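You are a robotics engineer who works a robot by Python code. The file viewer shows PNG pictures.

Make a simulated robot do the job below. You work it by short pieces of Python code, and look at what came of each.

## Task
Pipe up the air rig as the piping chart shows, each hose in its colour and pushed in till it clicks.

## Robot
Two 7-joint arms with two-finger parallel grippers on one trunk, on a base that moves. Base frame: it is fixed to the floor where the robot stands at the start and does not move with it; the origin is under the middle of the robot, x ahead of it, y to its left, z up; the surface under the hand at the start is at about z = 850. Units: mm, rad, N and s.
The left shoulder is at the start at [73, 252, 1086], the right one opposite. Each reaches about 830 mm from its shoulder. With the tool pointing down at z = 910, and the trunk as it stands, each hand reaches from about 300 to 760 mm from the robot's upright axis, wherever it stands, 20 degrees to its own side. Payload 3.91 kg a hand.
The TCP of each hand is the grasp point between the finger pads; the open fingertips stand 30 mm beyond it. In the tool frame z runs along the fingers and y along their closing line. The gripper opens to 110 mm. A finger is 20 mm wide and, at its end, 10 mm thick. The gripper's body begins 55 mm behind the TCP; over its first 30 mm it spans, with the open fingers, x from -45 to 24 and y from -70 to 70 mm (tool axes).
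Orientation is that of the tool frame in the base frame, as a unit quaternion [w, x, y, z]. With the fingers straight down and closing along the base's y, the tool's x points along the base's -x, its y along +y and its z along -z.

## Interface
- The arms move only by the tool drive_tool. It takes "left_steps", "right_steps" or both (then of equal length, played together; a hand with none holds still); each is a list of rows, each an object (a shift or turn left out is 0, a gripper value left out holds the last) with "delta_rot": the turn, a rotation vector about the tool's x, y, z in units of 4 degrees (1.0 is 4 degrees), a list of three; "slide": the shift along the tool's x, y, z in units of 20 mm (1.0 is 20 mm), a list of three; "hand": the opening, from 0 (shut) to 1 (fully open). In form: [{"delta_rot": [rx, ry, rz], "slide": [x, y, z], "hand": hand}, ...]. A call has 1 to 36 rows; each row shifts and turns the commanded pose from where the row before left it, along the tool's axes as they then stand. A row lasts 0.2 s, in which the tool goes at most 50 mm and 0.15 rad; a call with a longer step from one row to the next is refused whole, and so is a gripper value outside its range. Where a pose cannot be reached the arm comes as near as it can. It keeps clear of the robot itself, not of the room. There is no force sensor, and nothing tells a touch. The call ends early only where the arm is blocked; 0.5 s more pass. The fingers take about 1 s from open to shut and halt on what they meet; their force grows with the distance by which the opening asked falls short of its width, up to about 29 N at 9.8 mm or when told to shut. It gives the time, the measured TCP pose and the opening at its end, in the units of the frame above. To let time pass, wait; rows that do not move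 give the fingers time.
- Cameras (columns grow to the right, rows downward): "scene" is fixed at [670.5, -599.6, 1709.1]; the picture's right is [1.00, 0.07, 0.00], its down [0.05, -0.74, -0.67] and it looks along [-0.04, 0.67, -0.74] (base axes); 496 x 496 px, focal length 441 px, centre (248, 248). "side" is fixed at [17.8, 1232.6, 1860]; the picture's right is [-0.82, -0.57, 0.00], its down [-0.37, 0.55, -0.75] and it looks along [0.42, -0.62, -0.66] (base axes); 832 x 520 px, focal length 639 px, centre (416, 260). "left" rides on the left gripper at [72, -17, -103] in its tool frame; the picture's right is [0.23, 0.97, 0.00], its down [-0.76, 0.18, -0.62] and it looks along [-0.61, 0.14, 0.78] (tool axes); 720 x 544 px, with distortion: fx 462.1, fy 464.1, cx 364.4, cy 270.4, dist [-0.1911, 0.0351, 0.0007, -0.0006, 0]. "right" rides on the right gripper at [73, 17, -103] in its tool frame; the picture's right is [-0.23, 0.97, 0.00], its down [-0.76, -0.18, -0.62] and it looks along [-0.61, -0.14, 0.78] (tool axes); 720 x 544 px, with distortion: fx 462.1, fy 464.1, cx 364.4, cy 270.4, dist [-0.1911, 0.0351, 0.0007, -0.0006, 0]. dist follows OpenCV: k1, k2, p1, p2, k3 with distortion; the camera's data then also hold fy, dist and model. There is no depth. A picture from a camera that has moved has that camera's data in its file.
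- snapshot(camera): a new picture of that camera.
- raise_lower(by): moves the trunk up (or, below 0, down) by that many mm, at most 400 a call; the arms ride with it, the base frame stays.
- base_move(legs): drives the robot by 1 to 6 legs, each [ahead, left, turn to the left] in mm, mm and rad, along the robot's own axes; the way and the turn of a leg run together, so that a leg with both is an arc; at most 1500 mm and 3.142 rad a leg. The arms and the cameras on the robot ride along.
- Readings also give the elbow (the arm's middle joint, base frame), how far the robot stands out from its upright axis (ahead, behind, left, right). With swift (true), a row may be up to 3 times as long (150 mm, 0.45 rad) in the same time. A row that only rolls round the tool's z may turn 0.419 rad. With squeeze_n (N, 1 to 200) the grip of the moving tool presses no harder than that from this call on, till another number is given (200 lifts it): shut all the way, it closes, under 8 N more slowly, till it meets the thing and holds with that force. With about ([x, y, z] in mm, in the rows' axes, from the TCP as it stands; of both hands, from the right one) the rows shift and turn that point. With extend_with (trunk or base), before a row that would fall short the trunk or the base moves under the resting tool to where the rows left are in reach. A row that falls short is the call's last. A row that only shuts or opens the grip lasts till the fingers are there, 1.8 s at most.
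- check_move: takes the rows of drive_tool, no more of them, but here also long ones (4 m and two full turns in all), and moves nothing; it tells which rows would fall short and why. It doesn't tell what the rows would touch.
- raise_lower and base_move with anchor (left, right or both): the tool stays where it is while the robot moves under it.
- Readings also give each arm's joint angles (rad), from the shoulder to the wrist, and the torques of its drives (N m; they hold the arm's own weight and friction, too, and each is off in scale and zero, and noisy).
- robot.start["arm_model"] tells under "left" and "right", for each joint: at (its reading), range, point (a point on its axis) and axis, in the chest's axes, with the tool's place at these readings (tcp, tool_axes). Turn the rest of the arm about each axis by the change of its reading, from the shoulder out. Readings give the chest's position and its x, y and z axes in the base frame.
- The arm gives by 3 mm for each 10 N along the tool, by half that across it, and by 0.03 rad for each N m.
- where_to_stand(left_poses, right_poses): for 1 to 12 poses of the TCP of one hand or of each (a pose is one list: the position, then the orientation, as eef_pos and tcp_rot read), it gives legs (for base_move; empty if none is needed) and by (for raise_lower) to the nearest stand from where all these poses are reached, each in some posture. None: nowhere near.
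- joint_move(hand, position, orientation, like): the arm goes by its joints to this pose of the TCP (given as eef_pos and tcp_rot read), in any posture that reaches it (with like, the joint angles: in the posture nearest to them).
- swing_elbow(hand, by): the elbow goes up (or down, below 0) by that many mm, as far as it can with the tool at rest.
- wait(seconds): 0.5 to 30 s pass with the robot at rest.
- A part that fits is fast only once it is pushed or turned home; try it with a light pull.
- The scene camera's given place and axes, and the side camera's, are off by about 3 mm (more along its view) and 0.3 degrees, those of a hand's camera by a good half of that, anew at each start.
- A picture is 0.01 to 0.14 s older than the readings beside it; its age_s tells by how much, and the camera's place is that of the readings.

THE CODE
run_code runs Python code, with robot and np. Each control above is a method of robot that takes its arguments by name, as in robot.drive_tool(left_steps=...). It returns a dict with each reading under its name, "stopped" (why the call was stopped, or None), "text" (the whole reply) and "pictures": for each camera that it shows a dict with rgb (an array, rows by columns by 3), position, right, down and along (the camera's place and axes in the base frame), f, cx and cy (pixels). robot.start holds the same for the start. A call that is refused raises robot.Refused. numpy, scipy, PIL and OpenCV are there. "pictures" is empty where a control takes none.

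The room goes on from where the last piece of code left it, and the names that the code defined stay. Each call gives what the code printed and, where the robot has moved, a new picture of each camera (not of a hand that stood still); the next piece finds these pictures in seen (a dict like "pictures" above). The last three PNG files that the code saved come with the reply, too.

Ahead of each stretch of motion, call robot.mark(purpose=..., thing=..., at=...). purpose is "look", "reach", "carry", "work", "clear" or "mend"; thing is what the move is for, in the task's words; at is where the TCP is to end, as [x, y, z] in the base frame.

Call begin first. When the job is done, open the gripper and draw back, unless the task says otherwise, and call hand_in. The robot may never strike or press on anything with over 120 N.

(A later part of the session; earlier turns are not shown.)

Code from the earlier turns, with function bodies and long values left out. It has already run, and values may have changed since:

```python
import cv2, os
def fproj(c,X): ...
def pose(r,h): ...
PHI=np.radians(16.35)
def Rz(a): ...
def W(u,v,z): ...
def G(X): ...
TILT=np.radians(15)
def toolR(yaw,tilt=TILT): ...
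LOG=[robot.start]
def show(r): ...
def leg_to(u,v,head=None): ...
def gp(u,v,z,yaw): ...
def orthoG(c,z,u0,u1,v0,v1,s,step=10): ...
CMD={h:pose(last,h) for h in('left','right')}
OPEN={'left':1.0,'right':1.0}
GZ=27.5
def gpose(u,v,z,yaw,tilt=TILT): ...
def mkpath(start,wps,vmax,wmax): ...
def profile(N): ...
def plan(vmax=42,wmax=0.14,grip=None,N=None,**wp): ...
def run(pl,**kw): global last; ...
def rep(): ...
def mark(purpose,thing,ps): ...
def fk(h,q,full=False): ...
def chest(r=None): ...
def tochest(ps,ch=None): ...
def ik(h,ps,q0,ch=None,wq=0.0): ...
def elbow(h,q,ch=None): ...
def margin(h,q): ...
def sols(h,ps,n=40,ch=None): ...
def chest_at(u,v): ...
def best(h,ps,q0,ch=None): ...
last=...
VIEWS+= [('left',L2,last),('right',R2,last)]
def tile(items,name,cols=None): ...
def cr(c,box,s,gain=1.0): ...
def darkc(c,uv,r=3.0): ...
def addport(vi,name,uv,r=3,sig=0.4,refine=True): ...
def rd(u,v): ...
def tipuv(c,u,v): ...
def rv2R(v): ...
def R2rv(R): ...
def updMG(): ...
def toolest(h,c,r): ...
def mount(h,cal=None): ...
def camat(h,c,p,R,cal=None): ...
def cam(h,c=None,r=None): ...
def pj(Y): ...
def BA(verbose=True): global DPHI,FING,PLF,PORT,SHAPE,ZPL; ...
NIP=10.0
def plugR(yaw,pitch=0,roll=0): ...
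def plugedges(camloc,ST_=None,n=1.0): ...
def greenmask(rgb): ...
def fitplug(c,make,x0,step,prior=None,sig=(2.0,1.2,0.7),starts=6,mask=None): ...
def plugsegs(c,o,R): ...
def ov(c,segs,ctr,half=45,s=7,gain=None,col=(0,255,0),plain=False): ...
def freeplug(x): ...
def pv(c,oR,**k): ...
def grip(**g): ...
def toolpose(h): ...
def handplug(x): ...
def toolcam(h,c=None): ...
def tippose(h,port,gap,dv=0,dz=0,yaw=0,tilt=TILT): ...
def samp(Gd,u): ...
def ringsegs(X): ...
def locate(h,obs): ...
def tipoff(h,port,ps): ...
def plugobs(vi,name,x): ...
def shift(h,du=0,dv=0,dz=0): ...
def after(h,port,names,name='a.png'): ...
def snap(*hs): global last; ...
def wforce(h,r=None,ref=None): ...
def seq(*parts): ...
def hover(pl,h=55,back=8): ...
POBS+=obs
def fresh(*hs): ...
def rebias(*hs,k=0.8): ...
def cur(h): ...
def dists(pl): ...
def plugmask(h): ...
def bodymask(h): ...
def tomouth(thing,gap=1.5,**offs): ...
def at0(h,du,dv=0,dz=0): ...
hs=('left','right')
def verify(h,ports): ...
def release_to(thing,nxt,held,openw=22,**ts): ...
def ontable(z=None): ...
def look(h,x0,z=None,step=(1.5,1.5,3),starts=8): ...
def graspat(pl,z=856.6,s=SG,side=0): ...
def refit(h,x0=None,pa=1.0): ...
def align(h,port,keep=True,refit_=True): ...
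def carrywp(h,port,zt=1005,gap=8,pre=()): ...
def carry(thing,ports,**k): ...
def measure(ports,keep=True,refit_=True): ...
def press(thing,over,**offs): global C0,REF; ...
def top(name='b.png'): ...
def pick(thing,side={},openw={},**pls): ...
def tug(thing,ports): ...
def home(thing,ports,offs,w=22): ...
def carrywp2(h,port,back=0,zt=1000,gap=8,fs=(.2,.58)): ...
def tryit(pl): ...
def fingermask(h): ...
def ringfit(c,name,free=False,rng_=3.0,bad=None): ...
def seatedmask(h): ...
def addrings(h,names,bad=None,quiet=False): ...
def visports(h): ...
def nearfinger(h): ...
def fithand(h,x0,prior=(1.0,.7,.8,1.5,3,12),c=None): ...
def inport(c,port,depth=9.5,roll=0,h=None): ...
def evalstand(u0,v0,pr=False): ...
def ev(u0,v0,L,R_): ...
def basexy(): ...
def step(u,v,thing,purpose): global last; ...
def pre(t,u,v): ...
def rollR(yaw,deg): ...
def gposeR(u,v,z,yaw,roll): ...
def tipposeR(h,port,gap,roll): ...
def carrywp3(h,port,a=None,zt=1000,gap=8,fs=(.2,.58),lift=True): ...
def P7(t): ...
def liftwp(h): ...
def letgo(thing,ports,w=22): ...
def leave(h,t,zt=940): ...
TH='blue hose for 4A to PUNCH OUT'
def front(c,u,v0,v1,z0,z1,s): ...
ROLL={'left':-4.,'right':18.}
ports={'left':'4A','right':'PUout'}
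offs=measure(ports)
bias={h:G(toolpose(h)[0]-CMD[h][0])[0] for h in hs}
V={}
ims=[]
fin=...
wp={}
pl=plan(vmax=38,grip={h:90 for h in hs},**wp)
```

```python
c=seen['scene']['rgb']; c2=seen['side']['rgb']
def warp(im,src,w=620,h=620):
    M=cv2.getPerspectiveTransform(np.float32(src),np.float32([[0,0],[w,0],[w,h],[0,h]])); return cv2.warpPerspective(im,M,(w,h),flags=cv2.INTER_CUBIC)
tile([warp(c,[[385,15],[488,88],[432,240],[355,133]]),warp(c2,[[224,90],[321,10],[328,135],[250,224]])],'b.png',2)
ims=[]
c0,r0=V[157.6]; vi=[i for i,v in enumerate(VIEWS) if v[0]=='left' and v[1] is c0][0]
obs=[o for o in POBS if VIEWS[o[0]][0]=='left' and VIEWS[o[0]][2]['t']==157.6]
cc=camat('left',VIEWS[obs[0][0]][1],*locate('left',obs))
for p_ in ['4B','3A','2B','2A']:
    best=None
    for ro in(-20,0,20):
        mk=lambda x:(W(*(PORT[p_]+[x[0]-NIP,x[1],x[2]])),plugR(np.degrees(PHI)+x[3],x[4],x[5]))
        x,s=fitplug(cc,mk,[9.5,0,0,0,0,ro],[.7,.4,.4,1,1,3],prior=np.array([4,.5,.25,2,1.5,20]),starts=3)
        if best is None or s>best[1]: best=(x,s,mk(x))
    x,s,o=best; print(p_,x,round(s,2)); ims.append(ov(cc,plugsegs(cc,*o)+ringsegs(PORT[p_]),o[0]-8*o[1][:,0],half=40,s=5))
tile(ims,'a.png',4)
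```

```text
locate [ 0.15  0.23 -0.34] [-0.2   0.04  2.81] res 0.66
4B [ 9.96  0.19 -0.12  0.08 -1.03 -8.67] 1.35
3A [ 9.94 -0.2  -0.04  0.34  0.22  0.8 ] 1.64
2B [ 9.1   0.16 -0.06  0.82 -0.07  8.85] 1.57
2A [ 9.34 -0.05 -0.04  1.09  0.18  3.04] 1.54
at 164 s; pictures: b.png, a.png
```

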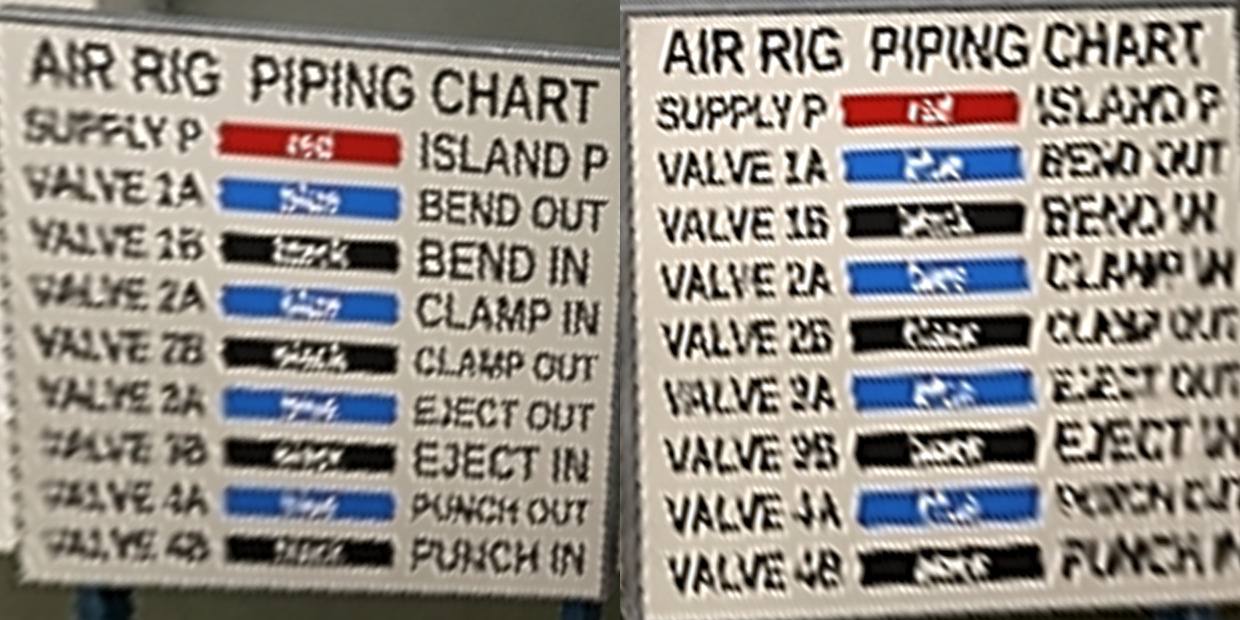

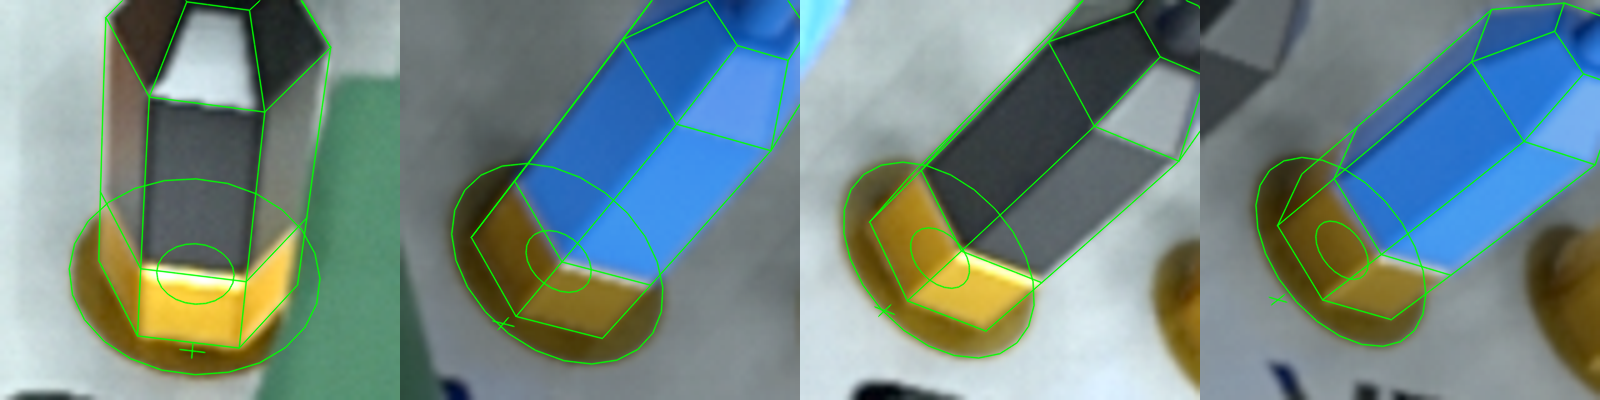

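```python
def near(port):
    out={}
    for h,c,r in VIEWS:
        try: p,R=pose(r,h)
        except Exception: continue
        g=G(p+R@[0,0,GZ])
        if abs(g[1]-PORT[port][1])<6 and g[0]>872 and g[2]<896: out[(h,r['t'])]=(c,r,g)
    return out
for p_ in PORT: print(p_,[(k,round(float(v[2][0]),1),v[1][k[0]+'_gripper_width']) for k,v in near(p_).items()])
def strip(p_,n=3):
    N_=list(near(p_).items())[-n:]; v0=PORT[p_][1]; ims=[]
    for (h,t),(c,r,g) in N_:
        im=front(cam(h,c,r),895.8,v0-17,v0+17,878,918,12); im=np.clip(im.astype(float)*1.7,0,255).astype(np.uint8); cv2.putText(im,f'{p_} {t}',(100,470),0,.8,(255,255,255),2); ims.append(im)
    return ims
tile(strip('2B')+strip('2A')+strip('PUin'),'c.png',3)
```

```text
SUP [(('left', 37.0), 881.1, 14.0), (('left', 38.2), 879.3, 14.0)]
CLout [(('left', 59.0), 879.3, 13.8), (('left', 59.9), 878.9, 13.8), (('left', 60.6), 877.0, 22.0)]
CLin [(('left', 81.8), 880.1, 13.9), (('left', 82.6), 878.8, 13.9), (('left', 83.4), 876.8, 20.9)]
BEout [(('left', 107.8), 881.3, 13.8), (('left', 108.9), 882.1, 13.8), (('left', 109.5), 878.0, 20.9)]
BEin [(('left', 95.1), 879.1, 13.6), (('left', 95.8), 879.6, 13.6), (('left', 96.7), 875.5, 20.8)]
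P [(('right', 37.0), 879.5, 13.9), (('right', 38.2), 878.6, 13.9)]
1A [(('right', 107.8), 877.9, 14.1), (('right', 108.9), 879.2, 14.1), (('right', 109.5), 876.1, 21.0)]
1B [(('right', 95.1), 880.2, 13.8), (('right', 95.8), 879.1, 13.8), (('right', 96.7), 877.3, 20.7)]
2A [(('right', 81.8), 879.1, 13.8), (('right', 82.6), 879.1, 13.8), (('right', 83.4), 877.3, 20.9)]
2B [(('right', 59.0), 878.6, 13.9), (('right', 59.9), 879.1, 13.9), (('right', 60.6), 873.0, 22.1)]
3A [(('left', 18.5), 878.2, 13.5), (('left', 20.1), 877.6, 13.5), (('left', 22.5), 879.8, 13.5), (('left', 23.7), 876.9, 13.5), (('right', 43.4), 876.6, 29.9), (('right', 44.8), 879.6, 14.0), (('right', 45.8), 879.0, 14.0)]
3B [(('left', 123.5), 878.3, 14.0), (('left', 124.6), 878.9, 14.0), (('left', 125.1), 875.4, 21.1)]
4A [(('left', 159.8), 879.9, 14.0), (('left', 160.6), 879.2, 14.0), (('left', 161.5), 876.3, 20.7)]
4B [(('left', 141.7), 878.7, 13.8), (('left', 142.5), 878.5, 13.8), (('left', 143.3), 876.2, 20.8)]
PUout [(('right', 159.8), 880.2, 13.8), (('right', 160.6), 880.2, 13.8), (('right', 161.5), 876.5, 21.1)]
PUin [(('right', 141.7), 880.6, 13.9), (('right', 142.5), 880.6, 13.9), (('right', 143.3), 877.0, 20.6)]
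EJout [(('right', 69.8), 880.5, 14.1), (('right', 70.6), 880.0, 14.1), (('right', 71.2), 876.7, 22.0)]
EJin [(('right', 123.5), 879.5, 13.5), (('right', 124.6), 880.3, 13.5), (('right', 125.1), 877.2, 21.1)]
at 164 s; pictures: c.png
```

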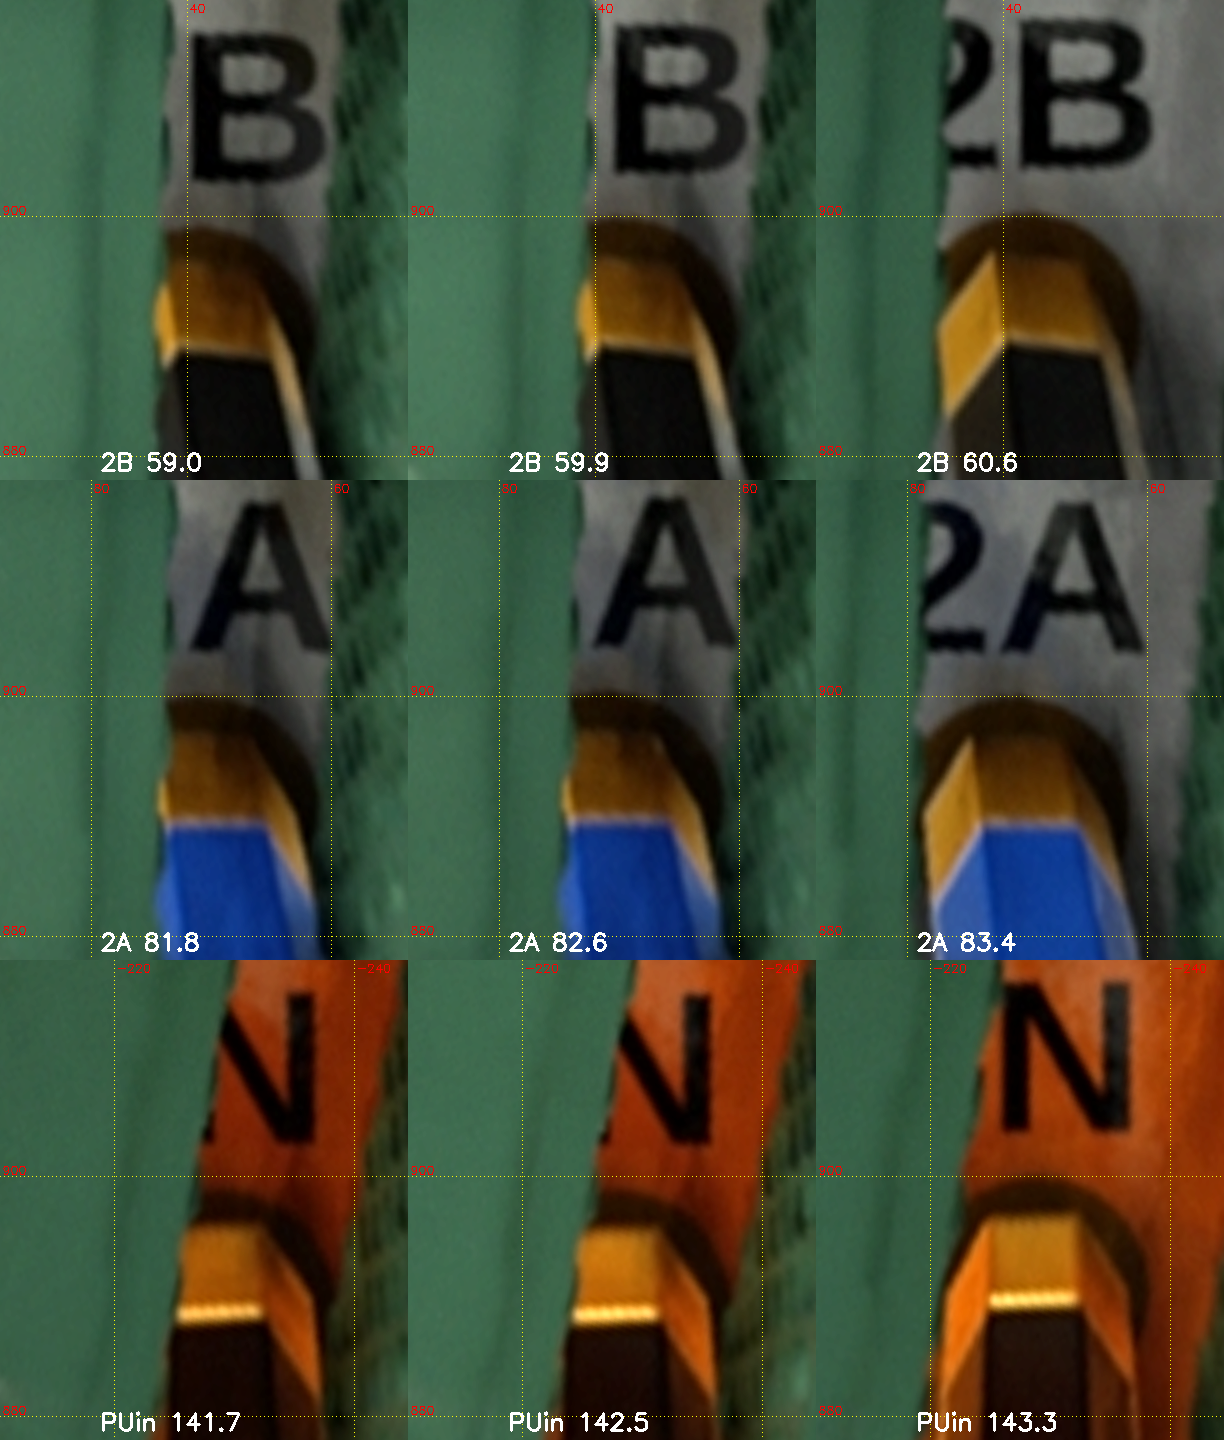

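```python
def strip2(p_,which=(0,-1),s=10):
    N_=list(near(p_).items()); 
    if p_=='3A': N_=N_[-2:]
    v0=PORT[p_][1]; ims=[]
    for i in which:
        (h,t),(c,r,g)=N_[i]
        im=front(cam(h,c,r),895.8,v0-13,v0+13,882,918,s); im=np.clip(im.astype(float)*(2.2 if h=='left' else 1.7),0,255).astype(np.uint8); cv2.putText(im,f'{p_} {t}',(60,350),0,.7,(255,255,255),2); ims.append(im)
    return ims
tile(sum([strip2(p) for p in ['SUP','P','CLout','CLin','BEout','BEin','1A','1B','3A']],[]),'a.png',6)
tile(sum([strip2(p) for p in ['3B','EJout','EJin','4B','PUout','4A','2B','2A','PUin']],[]),'b.png',6)
```

```text
at 164 s; pictures: a.png, b.png
```

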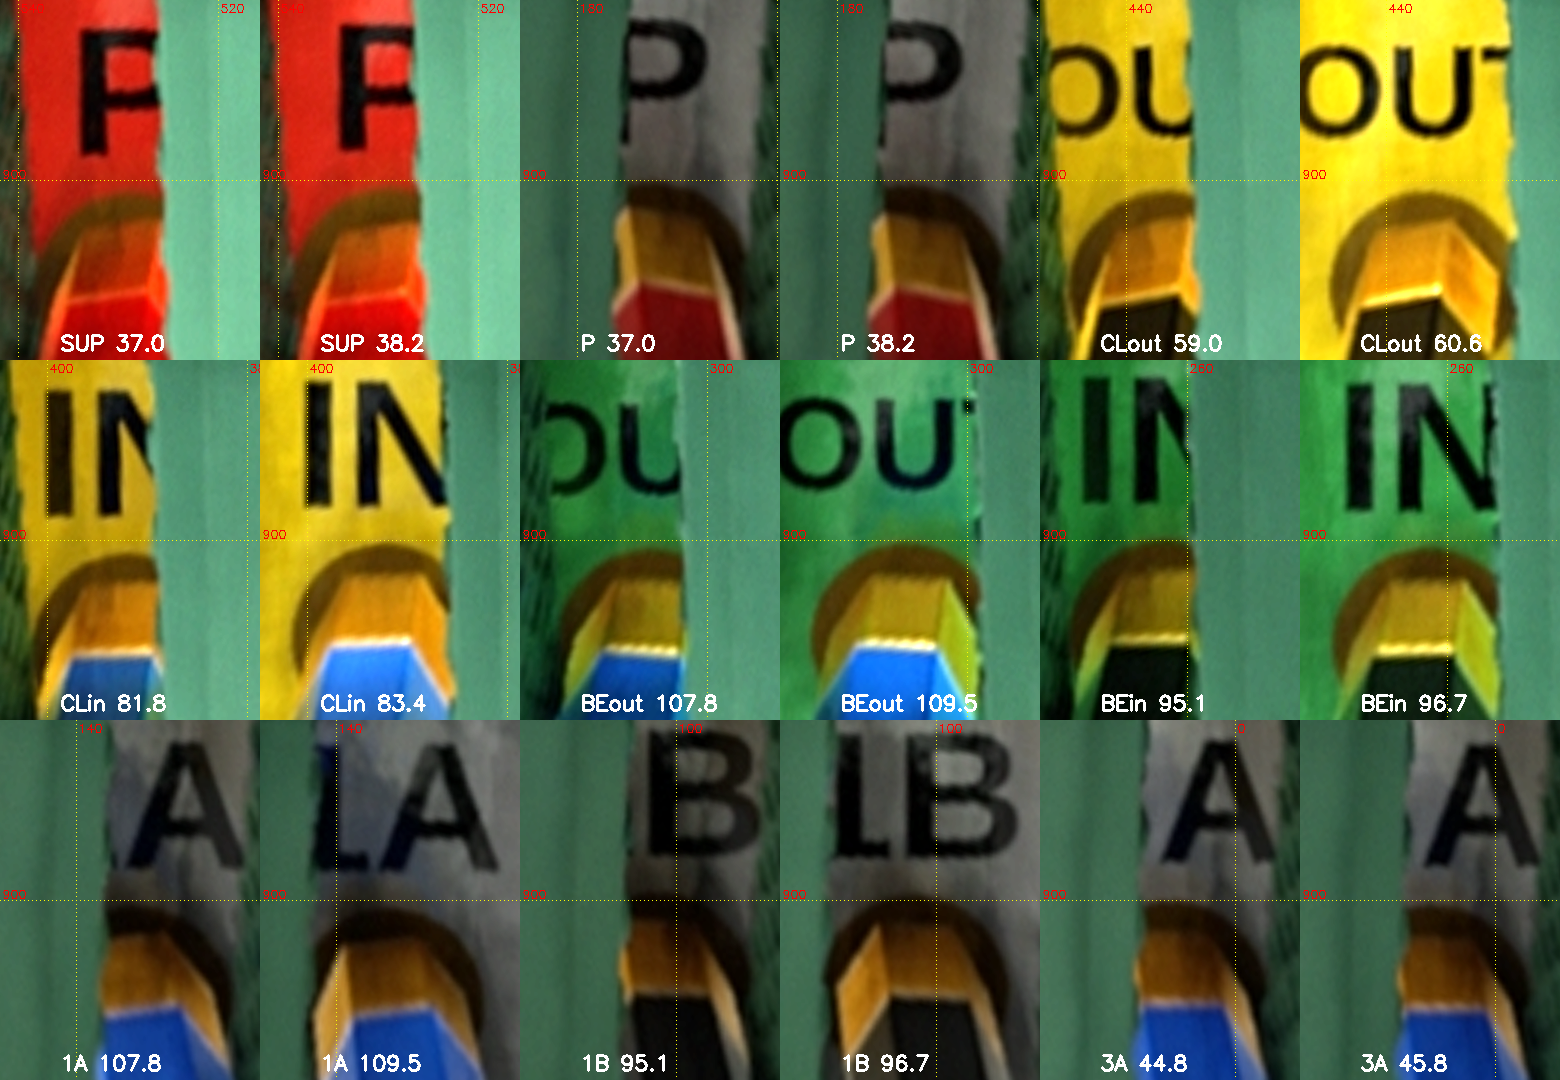

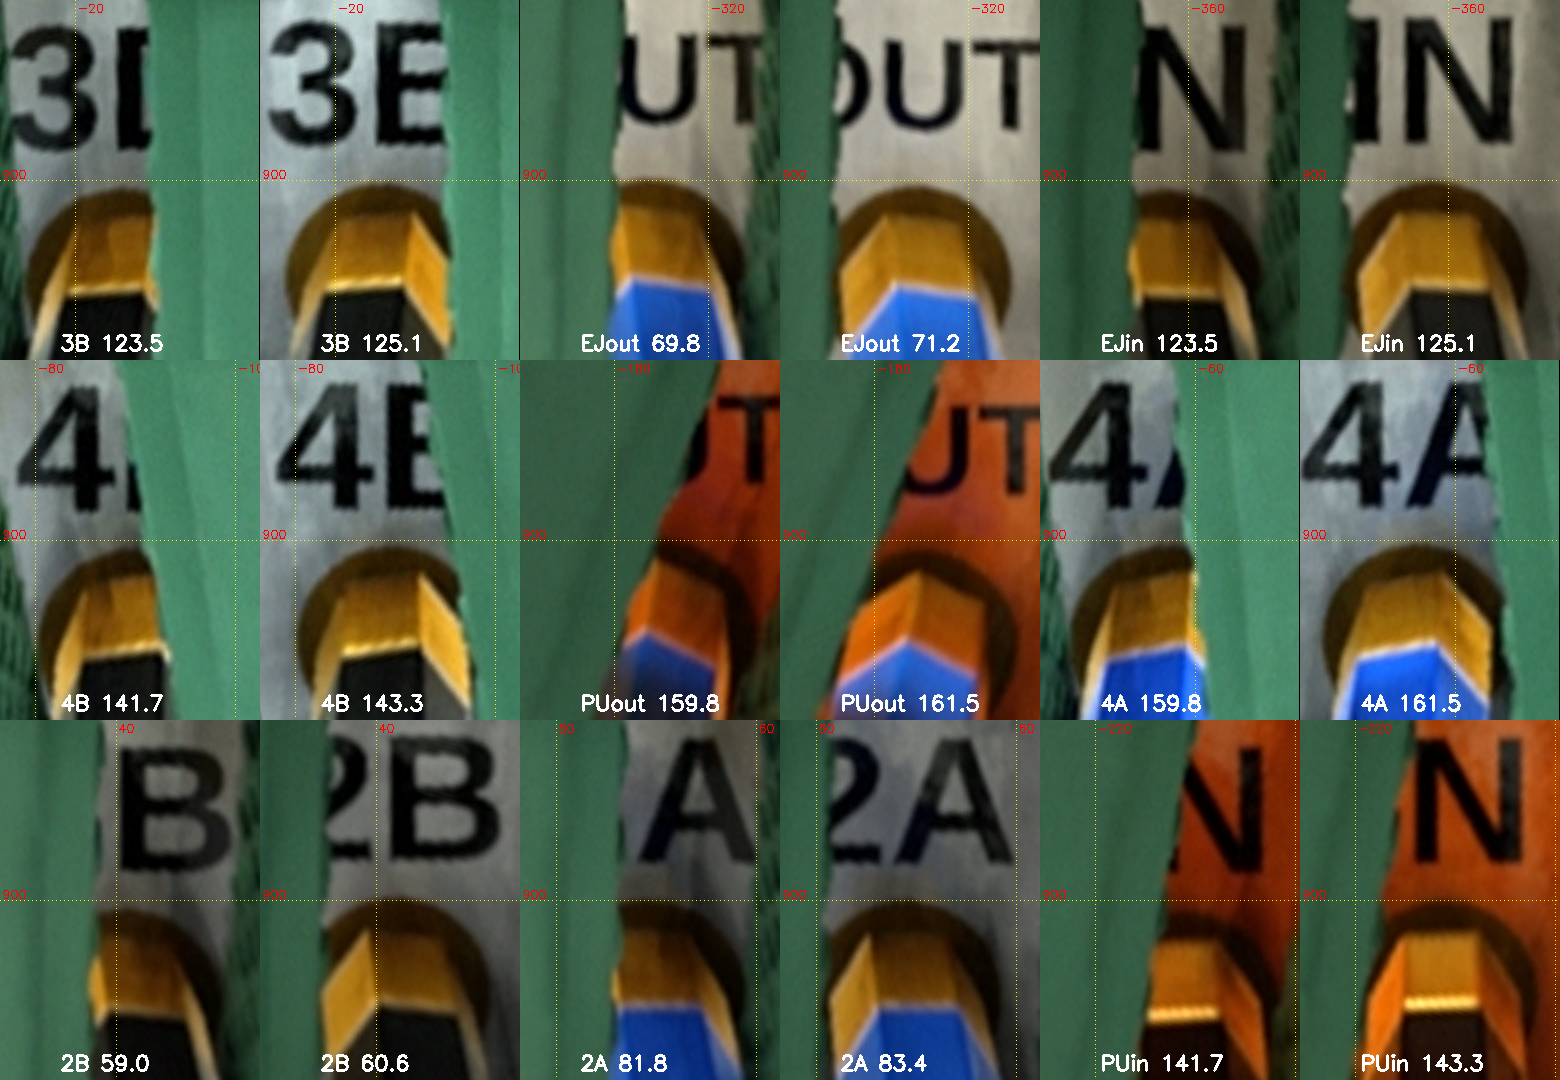

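```python
def edges(p_,h,c,r,s=20):
    v0=PORT[p_][1]; cc=cam(h,c,r); off=2.0 if h=='left' else -2.0
    vs=v0+off+np.linspace(-1.5,1.5,13); zs=np.arange(903,884,-1/s)
    Vv,Z=np.meshgrid(vs,zs); pt=np.stack([np.full_like(Vv,895.8),Vv,Z],-1).reshape(-1,3)@Rz(PHI).T
    uv=fproj(cc,pt).reshape(Vv.shape+(2,)).astype(np.float32)
    im=cv2.remap(cc['rgb'].astype(np.float32),uv[...,0]-.5,uv[...,1]-.5,cv2.INTER_CUBIC).mean(1)
    return zs,im
from scipy.ndimage import gaussian_filter1d as gf
def shiftof(a,b,zs,z0,z1):
    ga,gb=[gf(np.log(x+8),4,axis=0,order=1) for x in(a,b)]; m=np.where((zs>z0)&(zs<z1))[0]; sc=[]
    ks=np.arange(-35,36)
    for k in ks:
        j=np.clip(m+k,0,len(zs)-1); sc.append((ga[m]*gb[j]).sum()/np.sqrt((gb[j]**2).sum()+1e-9))
    return ks[np.argmax(sc)]/20
for p_ in PORT:
    N_=list(near(p_).items())
    if p_=='3A': N_=N_[-2:]
    E=[edges(p_,k[0],v[0],v[1]) for k,v in N_]; zs=E[0][0]
    print(p_,[(round(shiftof(E[0][1],e[1],zs,886.5,891.5)-shiftof(E[0][1],e[1],zs,897.3,901.5),2)) for e in E[1:]])
```

```text
SUP [np.float64(0.65)]
CLout [np.float64(0.0), np.float64(-0.05)]
CLin [np.float64(-0.05), np.float64(-0.05)]
BEout [np.float64(0.35), np.float64(0.05)]
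BEin [np.float64(0.15), np.float64(0.15)]
P [np.float64(0.25)]
1A [np.float64(-0.1), np.float64(-0.35)]
1B [np.float64(-0.05), np.float64(-0.1)]
2A [np.float64(0.05), np.float64(-0.1)]
2B [np.float64(0.6), np.float64(0.75)]
3A [np.float64(0.15)]
3B [np.float64(0.1), np.float64(0.05)]
4A [np.float64(0.15), np.float64(0.0)]
4B [np.float64(0.35), np.float64(0.1)]
PUout [np.float64(0.05), np.float64(-0.05)]
PUin [np.float64(-0.1), np.float64(-0.1)]
EJout [np.float64(0.05), np.float64(0.1)]
EJin [np.float64(0.25), np.float64(0.2)]
at 164 s; pictures: none, as the robot has not moved
```

```python
ims=[]; v0=PORT['SUP'][1]
L=[]
for h,c,r in VIEWS:
    if h=='left' and 36<r['t']<41 and r['t'] not in L:
        L.append(r['t']); im=front(cam(h,c,r),895.8,v0-13,v0+13,882,918,16); g=im[...,1].astype(float); g=np.clip(np.sqrt(g/70)*255,0,255).astype(np.uint8); g=np.dstack([g]*3).copy(); cv2.putText(g,str(r['t']),(60,560),0,.8,(255,0,0),2); ims.append(g)
        zs,e=edges('SUP',h,c,r); d=gf(np.log(e[:,1]+8),4,order=1); m=(zs>897.3)&(zs<901.5); m2=(zs>886.5)&(zs<891.5)
        print(r['t'],zs[m][np.argmin(d[m])],zs[m][np.argmax(d[m])],zs[m2][np.argmin(d[m2])])
tile(ims,'a.png',4)
ims=[]
for k,(c,r,g) in near('CLout').items():
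    cc=cam('left',c,r)
    for ro in(-10,):
        a,b=inport(cc,'SUP',9.7,ro); ims+=[a,b]
tile(ims[-2:],'b.png',2)
```

```text
37.0 900.1500000000026 898.8000000000038 887.8500000000138
38.2 897.3000000000052 899.3000000000034 887.650000000014
SUP depth,v,z,yaw,pitch,roll [ 9.56  0.16 -0.04 -0.09 -0.57 -4.44] 1.42
SUP depth,v,z,yaw,pitch,roll [ 9.75  0.31 -0.    0.11 -0.67 -5.02] 1.41
SUP depth,v,z,yaw,pitch,roll [ 9.49  0.26 -0.02 -0.01 -0.46 -4.99] 1.4
at 164 s; pictures: a.png, b.png
```

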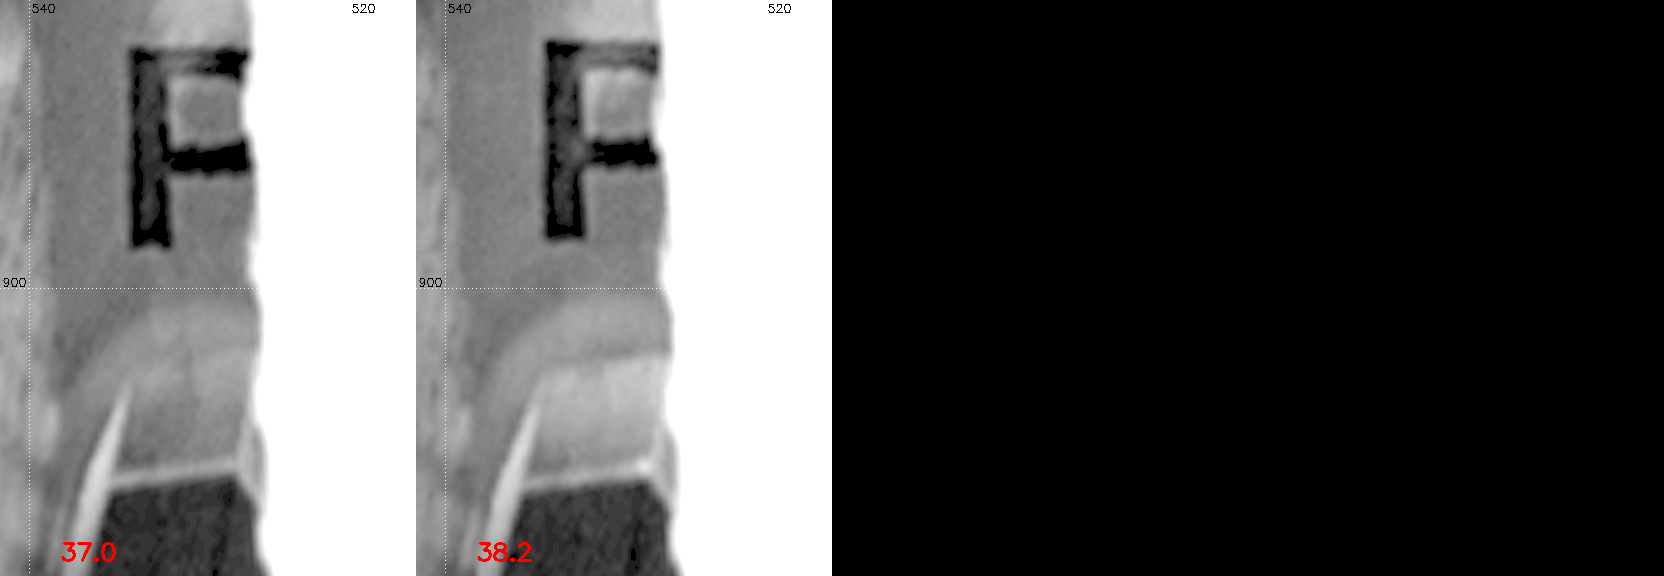

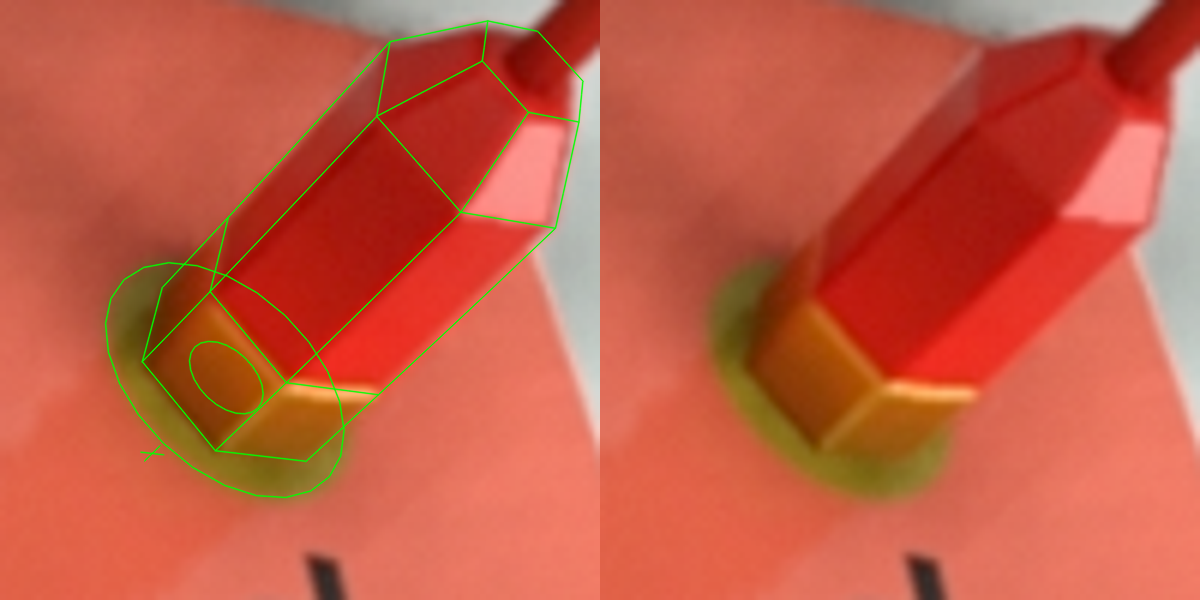

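```python
print([(r['t']) for r in LOG if 30<r['t']<47])
L={r['t']:r for r in LOG}
ts=sorted(L)
for t in [38.2,59.9,82.6,95.8,108.9,124.6,142.5,160.6]:
    i=ts.index(t); print(t,{h:round(wforce(h,L[t],L[ts[i-2]]),1) for h in hs})
def localdepth(h,c,r,port,show=False):
    cc=dict(cam(h,c,r)); vi=[i for i,v in enumerate(VIEWS) if v[1] is c][0]
    best=None
    for ro in(-20,0,20):
        mk=lambda x:(W(*(PORT[port]+[x[0]-NIP,x[1],x[2]])),plugR(np.degrees(PHI)+x[3],x[4],x[5]))
        x,s=fitplug(cc,mk,[9.7,0,0,0,0,ro],[.7,.4,.4,1,1,3],prior=np.array([4,.8,.25,1,1,20]),starts=3)
        if best is None or s>best[1]: best=(x,s,mk(x))
    x,s,o=best
    # mask the plug, fit the ring, and refit the plug against the ring's own place
    m=np.zeros(c['rgb'].shape[:2],np.uint8); E=plugedges(o[1].T@(cc['position']-o[0])); pts=np.array([p for a,b,w in E for p in(a,b)]); uv=fproj(cc,o[0]+pts@o[1].T)
    cv2.fillConvexPoly(m,cv2.convexHull(uv.round().astype(np.int32)),1); m=cv2.dilate(m,np.ones((3,3))).astype(bool)
    rx,rs,vs,ruv=ringfit(cc,port,rng_=2.5,bad=m|greenmask(c['rgb'])*0>0)
    d=ruv-fproj(cc,W(*PORT[port]))[0]
    J=np.array([fproj(cc,W(*(PORT[port]+e)))[0]-fproj(cc,W(*PORT[port]))[0] for e in([0,1,0],[0,0,1])]).T; dv,dz=np.linalg.solve(J,d)
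    mk=lambda x:(W(*(PORT[port]+[x[0]-NIP,x[1]+dv,x[2]+dz])),plugR(np.degrees(PHI)+x[3],x[4],x[5]))
    y,s=fitplug(cc,mk,[x[0],0,0,0,0,x[5]],[.7,.4,.4,1,1,3],prior=np.array([4,.3,.1,1,1,20]),starts=3); o=mk(y)
    return y,(dv,dz),ov(cc,plugsegs(cc,*o)+ringsegs(PORT[port]+[0,dv,dz]),o[0]-8*o[1][:,0],half=40,s=5)
ims=[]
for at,port in [('CLout','SUP'),('4A','2B'),('4B','3A'),('3B','2A'),('BEout','CLin')]:
    res=[]
    for k,(c,r,g) in near(at).items():
        if k[0]!='left': continue
        y,d,im=localdepth('left',c,r,port); res.append((y[:3].round(2).tolist(),np.round(d,2).tolist()))
    print(port,res); ims.append(im)
tile(ims,'a.png',3)
```

```text
[30.8, 34.5, 35.2, 37.0, 38.2, 40.0, 41.3, 43.4, 44.8, 45.8, 46.8]
38.2 {'left': -9.7, 'right': -8.2}
59.9 {'left': -1.7, 'right': -7.7}
82.6 {'left': -5.1, 'right': -0.9}
95.8 {'left': -5.7, 'right': -0.7}
108.9 {'left': -3.5, 'right': -4.8}
124.6 {'left': -3.5, 'right': -3.5}
142.5 {'left': -3.3, 'right': -3.6}
160.6 {'left': -9.1, 'right': -1.5}
SUP [([9.14, -0.06, -0.02], [-0.15, 0.49]), ([9.28, -0.09, -0.03], [0.01, 0.59]), ([9.19, -0.07, -0.02], [0.12, 0.35])]
2B [([9.09, 0.14, -0.0], [0.57, 0.48]), ([9.05, 0.2, -0.0], [0.85, 0.62]), ([9.09, 0.18, -0.0], [0.65, 0.71])]
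3A [([9.59, 0.17, 0.0], [-0.69, 0.56]), ([9.35, 0.14, 0.01], [1.02, -0.36]), ([9.74, 0.2, 0.01], [-0.7, 0.71])]
2A [([9.12, -0.07, -0.02], [0.49, 0.43]), ([9.42, -0.01, -0.01], [-0.03, 1.7]), ([9.26, -0.05, -0.01], [0.42, 0.86])]
CLin [([9.61, -0.04, -0.02], [-0.66, 0.74]), ([9.56, 0.03, -0.01], [0.11, 0.32]), ([9.58, 0.03, -0.0], [0.14, 0.96])]
at 164 s; pictures: a.png
```

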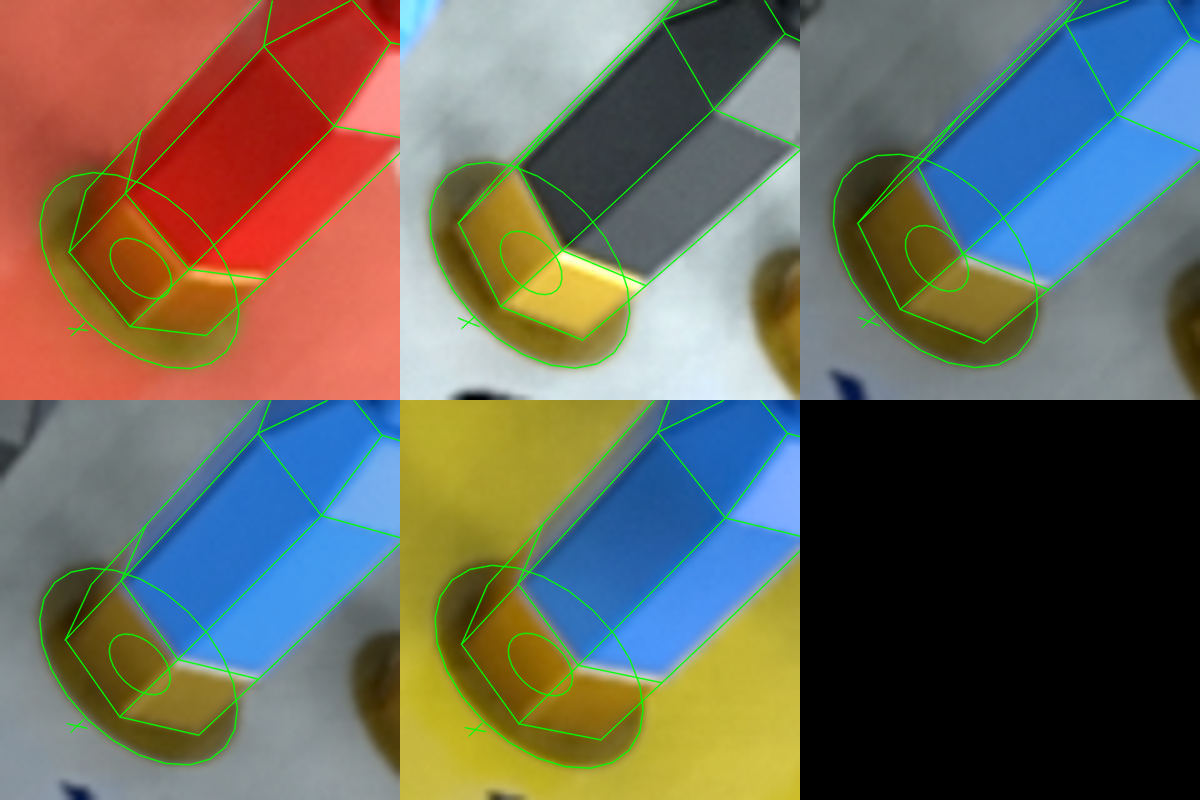

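```python
for r in LOG:
    if 13<r['t']<26 or 40<r['t']<47:
        h='left' if r['t']<30 else 'right'; ref=[q for q in LOG if (abs(q['t']-43.4)<.01 if h=='right' else q['t']<17.5)][-1]
        p,R=pose(r,h); print(r['t'],h,G(p+R@[0,0,GZ]).round(1),r[h+'_gripper_width'],'F',round(wforce(h,r,ref),1),'chest',G(r['chest position']).round(1),r['stopped'])
ims=[]; S_=[]
for h,c,r in VIEWS:
    if (h=='left' and 15<r['t']<25) or (h=='right' and 43<r['t']<46):
        if (h,r['t']) in S_: continue
        S_.append((h,r['t'])); v0=PORT['3A'][1]
        im=front(cam(h,c,r),895.8,v0-13,v0+13,872,918,10); im=np.clip(im.astype(float)*(2.0 if h=='left' else 1.7),0,255).astype(np.uint8); cv2.putText(im,f'{h[0]} {r["t"]}',(60,450),0,.7,(255,255,255),2); ims.append(im)
tile(ims,'a.png',6)
```

```text
15.9 left [860.1   5.4 888.1] 13.5 F -6.5 chest [ 327.6   84.4 1098.2] None
17.3 left [871.6   6.8 888.7] 13.5 F 0.0 chest [ 327.1   84.5 1098.3] None
18.5 left [878.2   6.9 889.1] 13.5 F 6.9 chest [ 326.3   85.2 1098.3] None
19.4 left [878.4   6.9 888.9] 13.5 F -10.0 chest [ 327.3   85.2 1098. ] None
20.1 left [877.6   7.  889.1] 13.5 F -15.7 chest [ 327.7   85.1 1098. ] None
20.7 left [870.1   7.  888.9] 13.5 F -5.5 chest [ 326.8   85.2 1097.6] None
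22.5 left [879.8   7.3 889.4] 13.5 F 19.6 chest [ 326.5   85.1 1098.1] None
23.7 left [876.9   7.2 888.6] 13.5 F -16.0 chest [ 329.8   84.9 1097.6] None
24.9 left [876.9   7.1 888.9] 13.5 F -1.8 chest [ 327.8   85.7 1098.1] None
41.3 right [865.6 171.7 925.8] 22.0 F -0.9 chest [ 328.8   85.  1095.8] None
43.4 right [876.6   7.5 889.2] 29.9 F 0.0 chest [ 327.3   84.9 1096.4] None
44.8 right [879.6   7.1 889.3] 14.0 F 16.5 chest [ 323.7   85.3 1096.4] None
45.8 right [879.    6.5 889.1] 14.0 F -4.5 chest [ 329.1   85.7 1098.3] None
46.8 right [875.6   6.1 891.2] 21.6 F -0.8 chest [ 328.    83.9 1097.8] None
at 164 s; pictures: a.png
```

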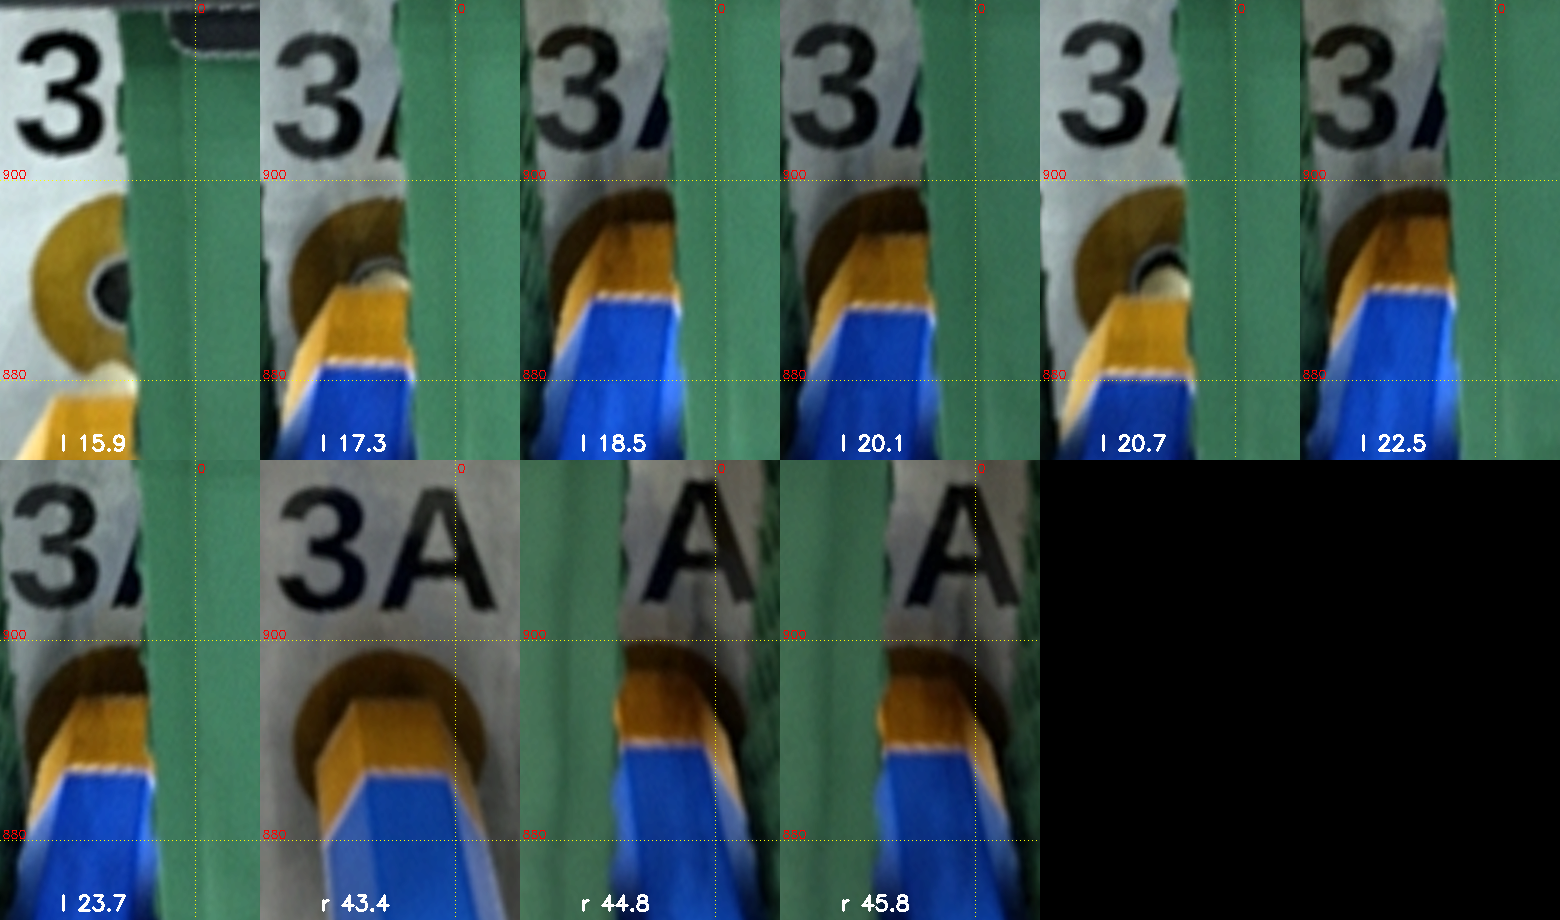

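```python
TH='black hose at 2B and red hose at SUPPLY P'
ports={'left':'SUP','right':'2B'}; ROLL={'left':0.,'right':0.}
step(200,245,TH,'mend')
wp={h:[gpose(835,cur(h)[1]*.15+PORT[p][1]*.85,950,0),gpose(872,PORT[p][1],914,0)] for h,p in ports.items()}
pl=plan(vmax=36,grip={'left':28,'right':22},**wp)
pl2=plan(vmax=36,**{h:wp[h]+[gpose(879,PORT[p][1],889,0),gpose(890,PORT[p][1],889,0)] for h,p in ports.items()})
print(dists(pl))
if last['stopped'] is None and tryit(pl) and tryit(pl2):
    mark('mend',TH,pl[1]['left']); run(pl); fresh(*hs); ims=[]; PS={}
    for h,p_ in ports.items():
        obs=addrings(h,visports(h),bodymask(h)); ps=locate(h,obs) if obs else toolpose(h); PS[h]=ps
        print(h,'grip pt - port',G(ps[0]+ps[1]@[0,0,GZ])-PORT[p_],'tool-cmd',G(ps[0]-CMD[h][0]))
        ims+=list(inport(camat(h,seen[h],*ps),p_,9.5,-5 if h=='left' else 8,h))
    tile(ims,'a.png',2)
```

```text
base [202.23 248.84   0.  ] [124.0, 295.7, 0.299] None
t 168.0 stopped None chest [ 255.45  248.02 1097.3 ]
  left grip pt [723.52 543.79 986.29] err [-0.67  0.47  0.22] rot err mrad [ 0. -0. -0.] w 89.9 q [2.288, 1.091, -1.484, 2.103, 1.374, -1.487, 0.998]
  right grip pt [722.91 116.51 983.89] err [-0.21  0.72 -0.5 ] rot err mrad [ 1. -1.  0.] w 89.5 q [2.334, 0.668, -1.541, 2.068, -1.798, 1.564, -1.731]
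[[735. 542. 985. 733. 109. 984. 433.]
 [756. 539. 982. 752.  95. 981. 444.]
 [782. 536. 975. 777.  78. 975. 458.]
 [807. 533. 964. 802.  64. 965. 469.]
 [832. 531. 952. 828.  53. 953. 479.]
 [855. 530. 935. 853.  44. 936. 485.]
 [867. 529. 921. 866.  40. 921. 489.]
 [872. 529. 914. 872.  39. 914. 490.]]
rows 8 max dist 490.0 min 433.0
every row is in reach
rows 9 max dist 491.0 min 433.0
every row is in reach
t 170.1 stopped None chest [ 255.8   247.81 1095.2 ]
  left grip pt [871.99 528.62 913.83] err [-0.   -0.21 -0.16] rot err mrad [ 1.  0. -4.] w 28.1 q [2.168, 0.654, -1.546, 1.29, 1.447, -1.429, 0.627]
  right grip pt [872.75  38.43 912.03] err [ 0.78 -0.05 -1.96] rot err mrad [-5.  1. -1.] w 21.6 q [2.19, 0.564, -1.59, 1.314, -1.693, 1.428, -2.367]
  left rings: SUP[0.4 1.1] q1.5 v0.0/0.5
 locate [-0.35 -0.33 -0.38] [-0.22  0.21 -0.09] res 0.54
left grip pt - port [-23.71  -0.83  23.82] tool-cmd [ 0.04 -0.82 -0.83]
SUP depth,v,z,yaw,pitch,roll [ 9.47  0.34 -0.1  -0.25 -1.18 -6.13] 1.27
  right rings: 1A[-0.2  0.3] q1.6 v0.0/0.5; 1B[-0.2  0.3] q1.7 v0.0/0.5; 2B[-0.3  0.1] q1.6 v0.0/0.4; 3B[0.2 0.4] q1.6 v0.0/0.5; 4A[0.4 0.6] q1.5 v0.0/0.5; 4B[0.5 0.7] q1.5 v0.0/0.5
 locate [-0.24  0.08 -0.07] [ 0.17  0.18 -0.51] res 0.32
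right grip pt - port [-23.45  -1.25  23.32] tool-cmd [ 0.42 -1.15 -1.32]
2B depth,v,z,yaw,pitch,roll [ 8.44 -0.02 -0.11  0.42 -0.4   6.4 ] 1.29
at 170 s; pictures: scene, right, left, side, a.png
```

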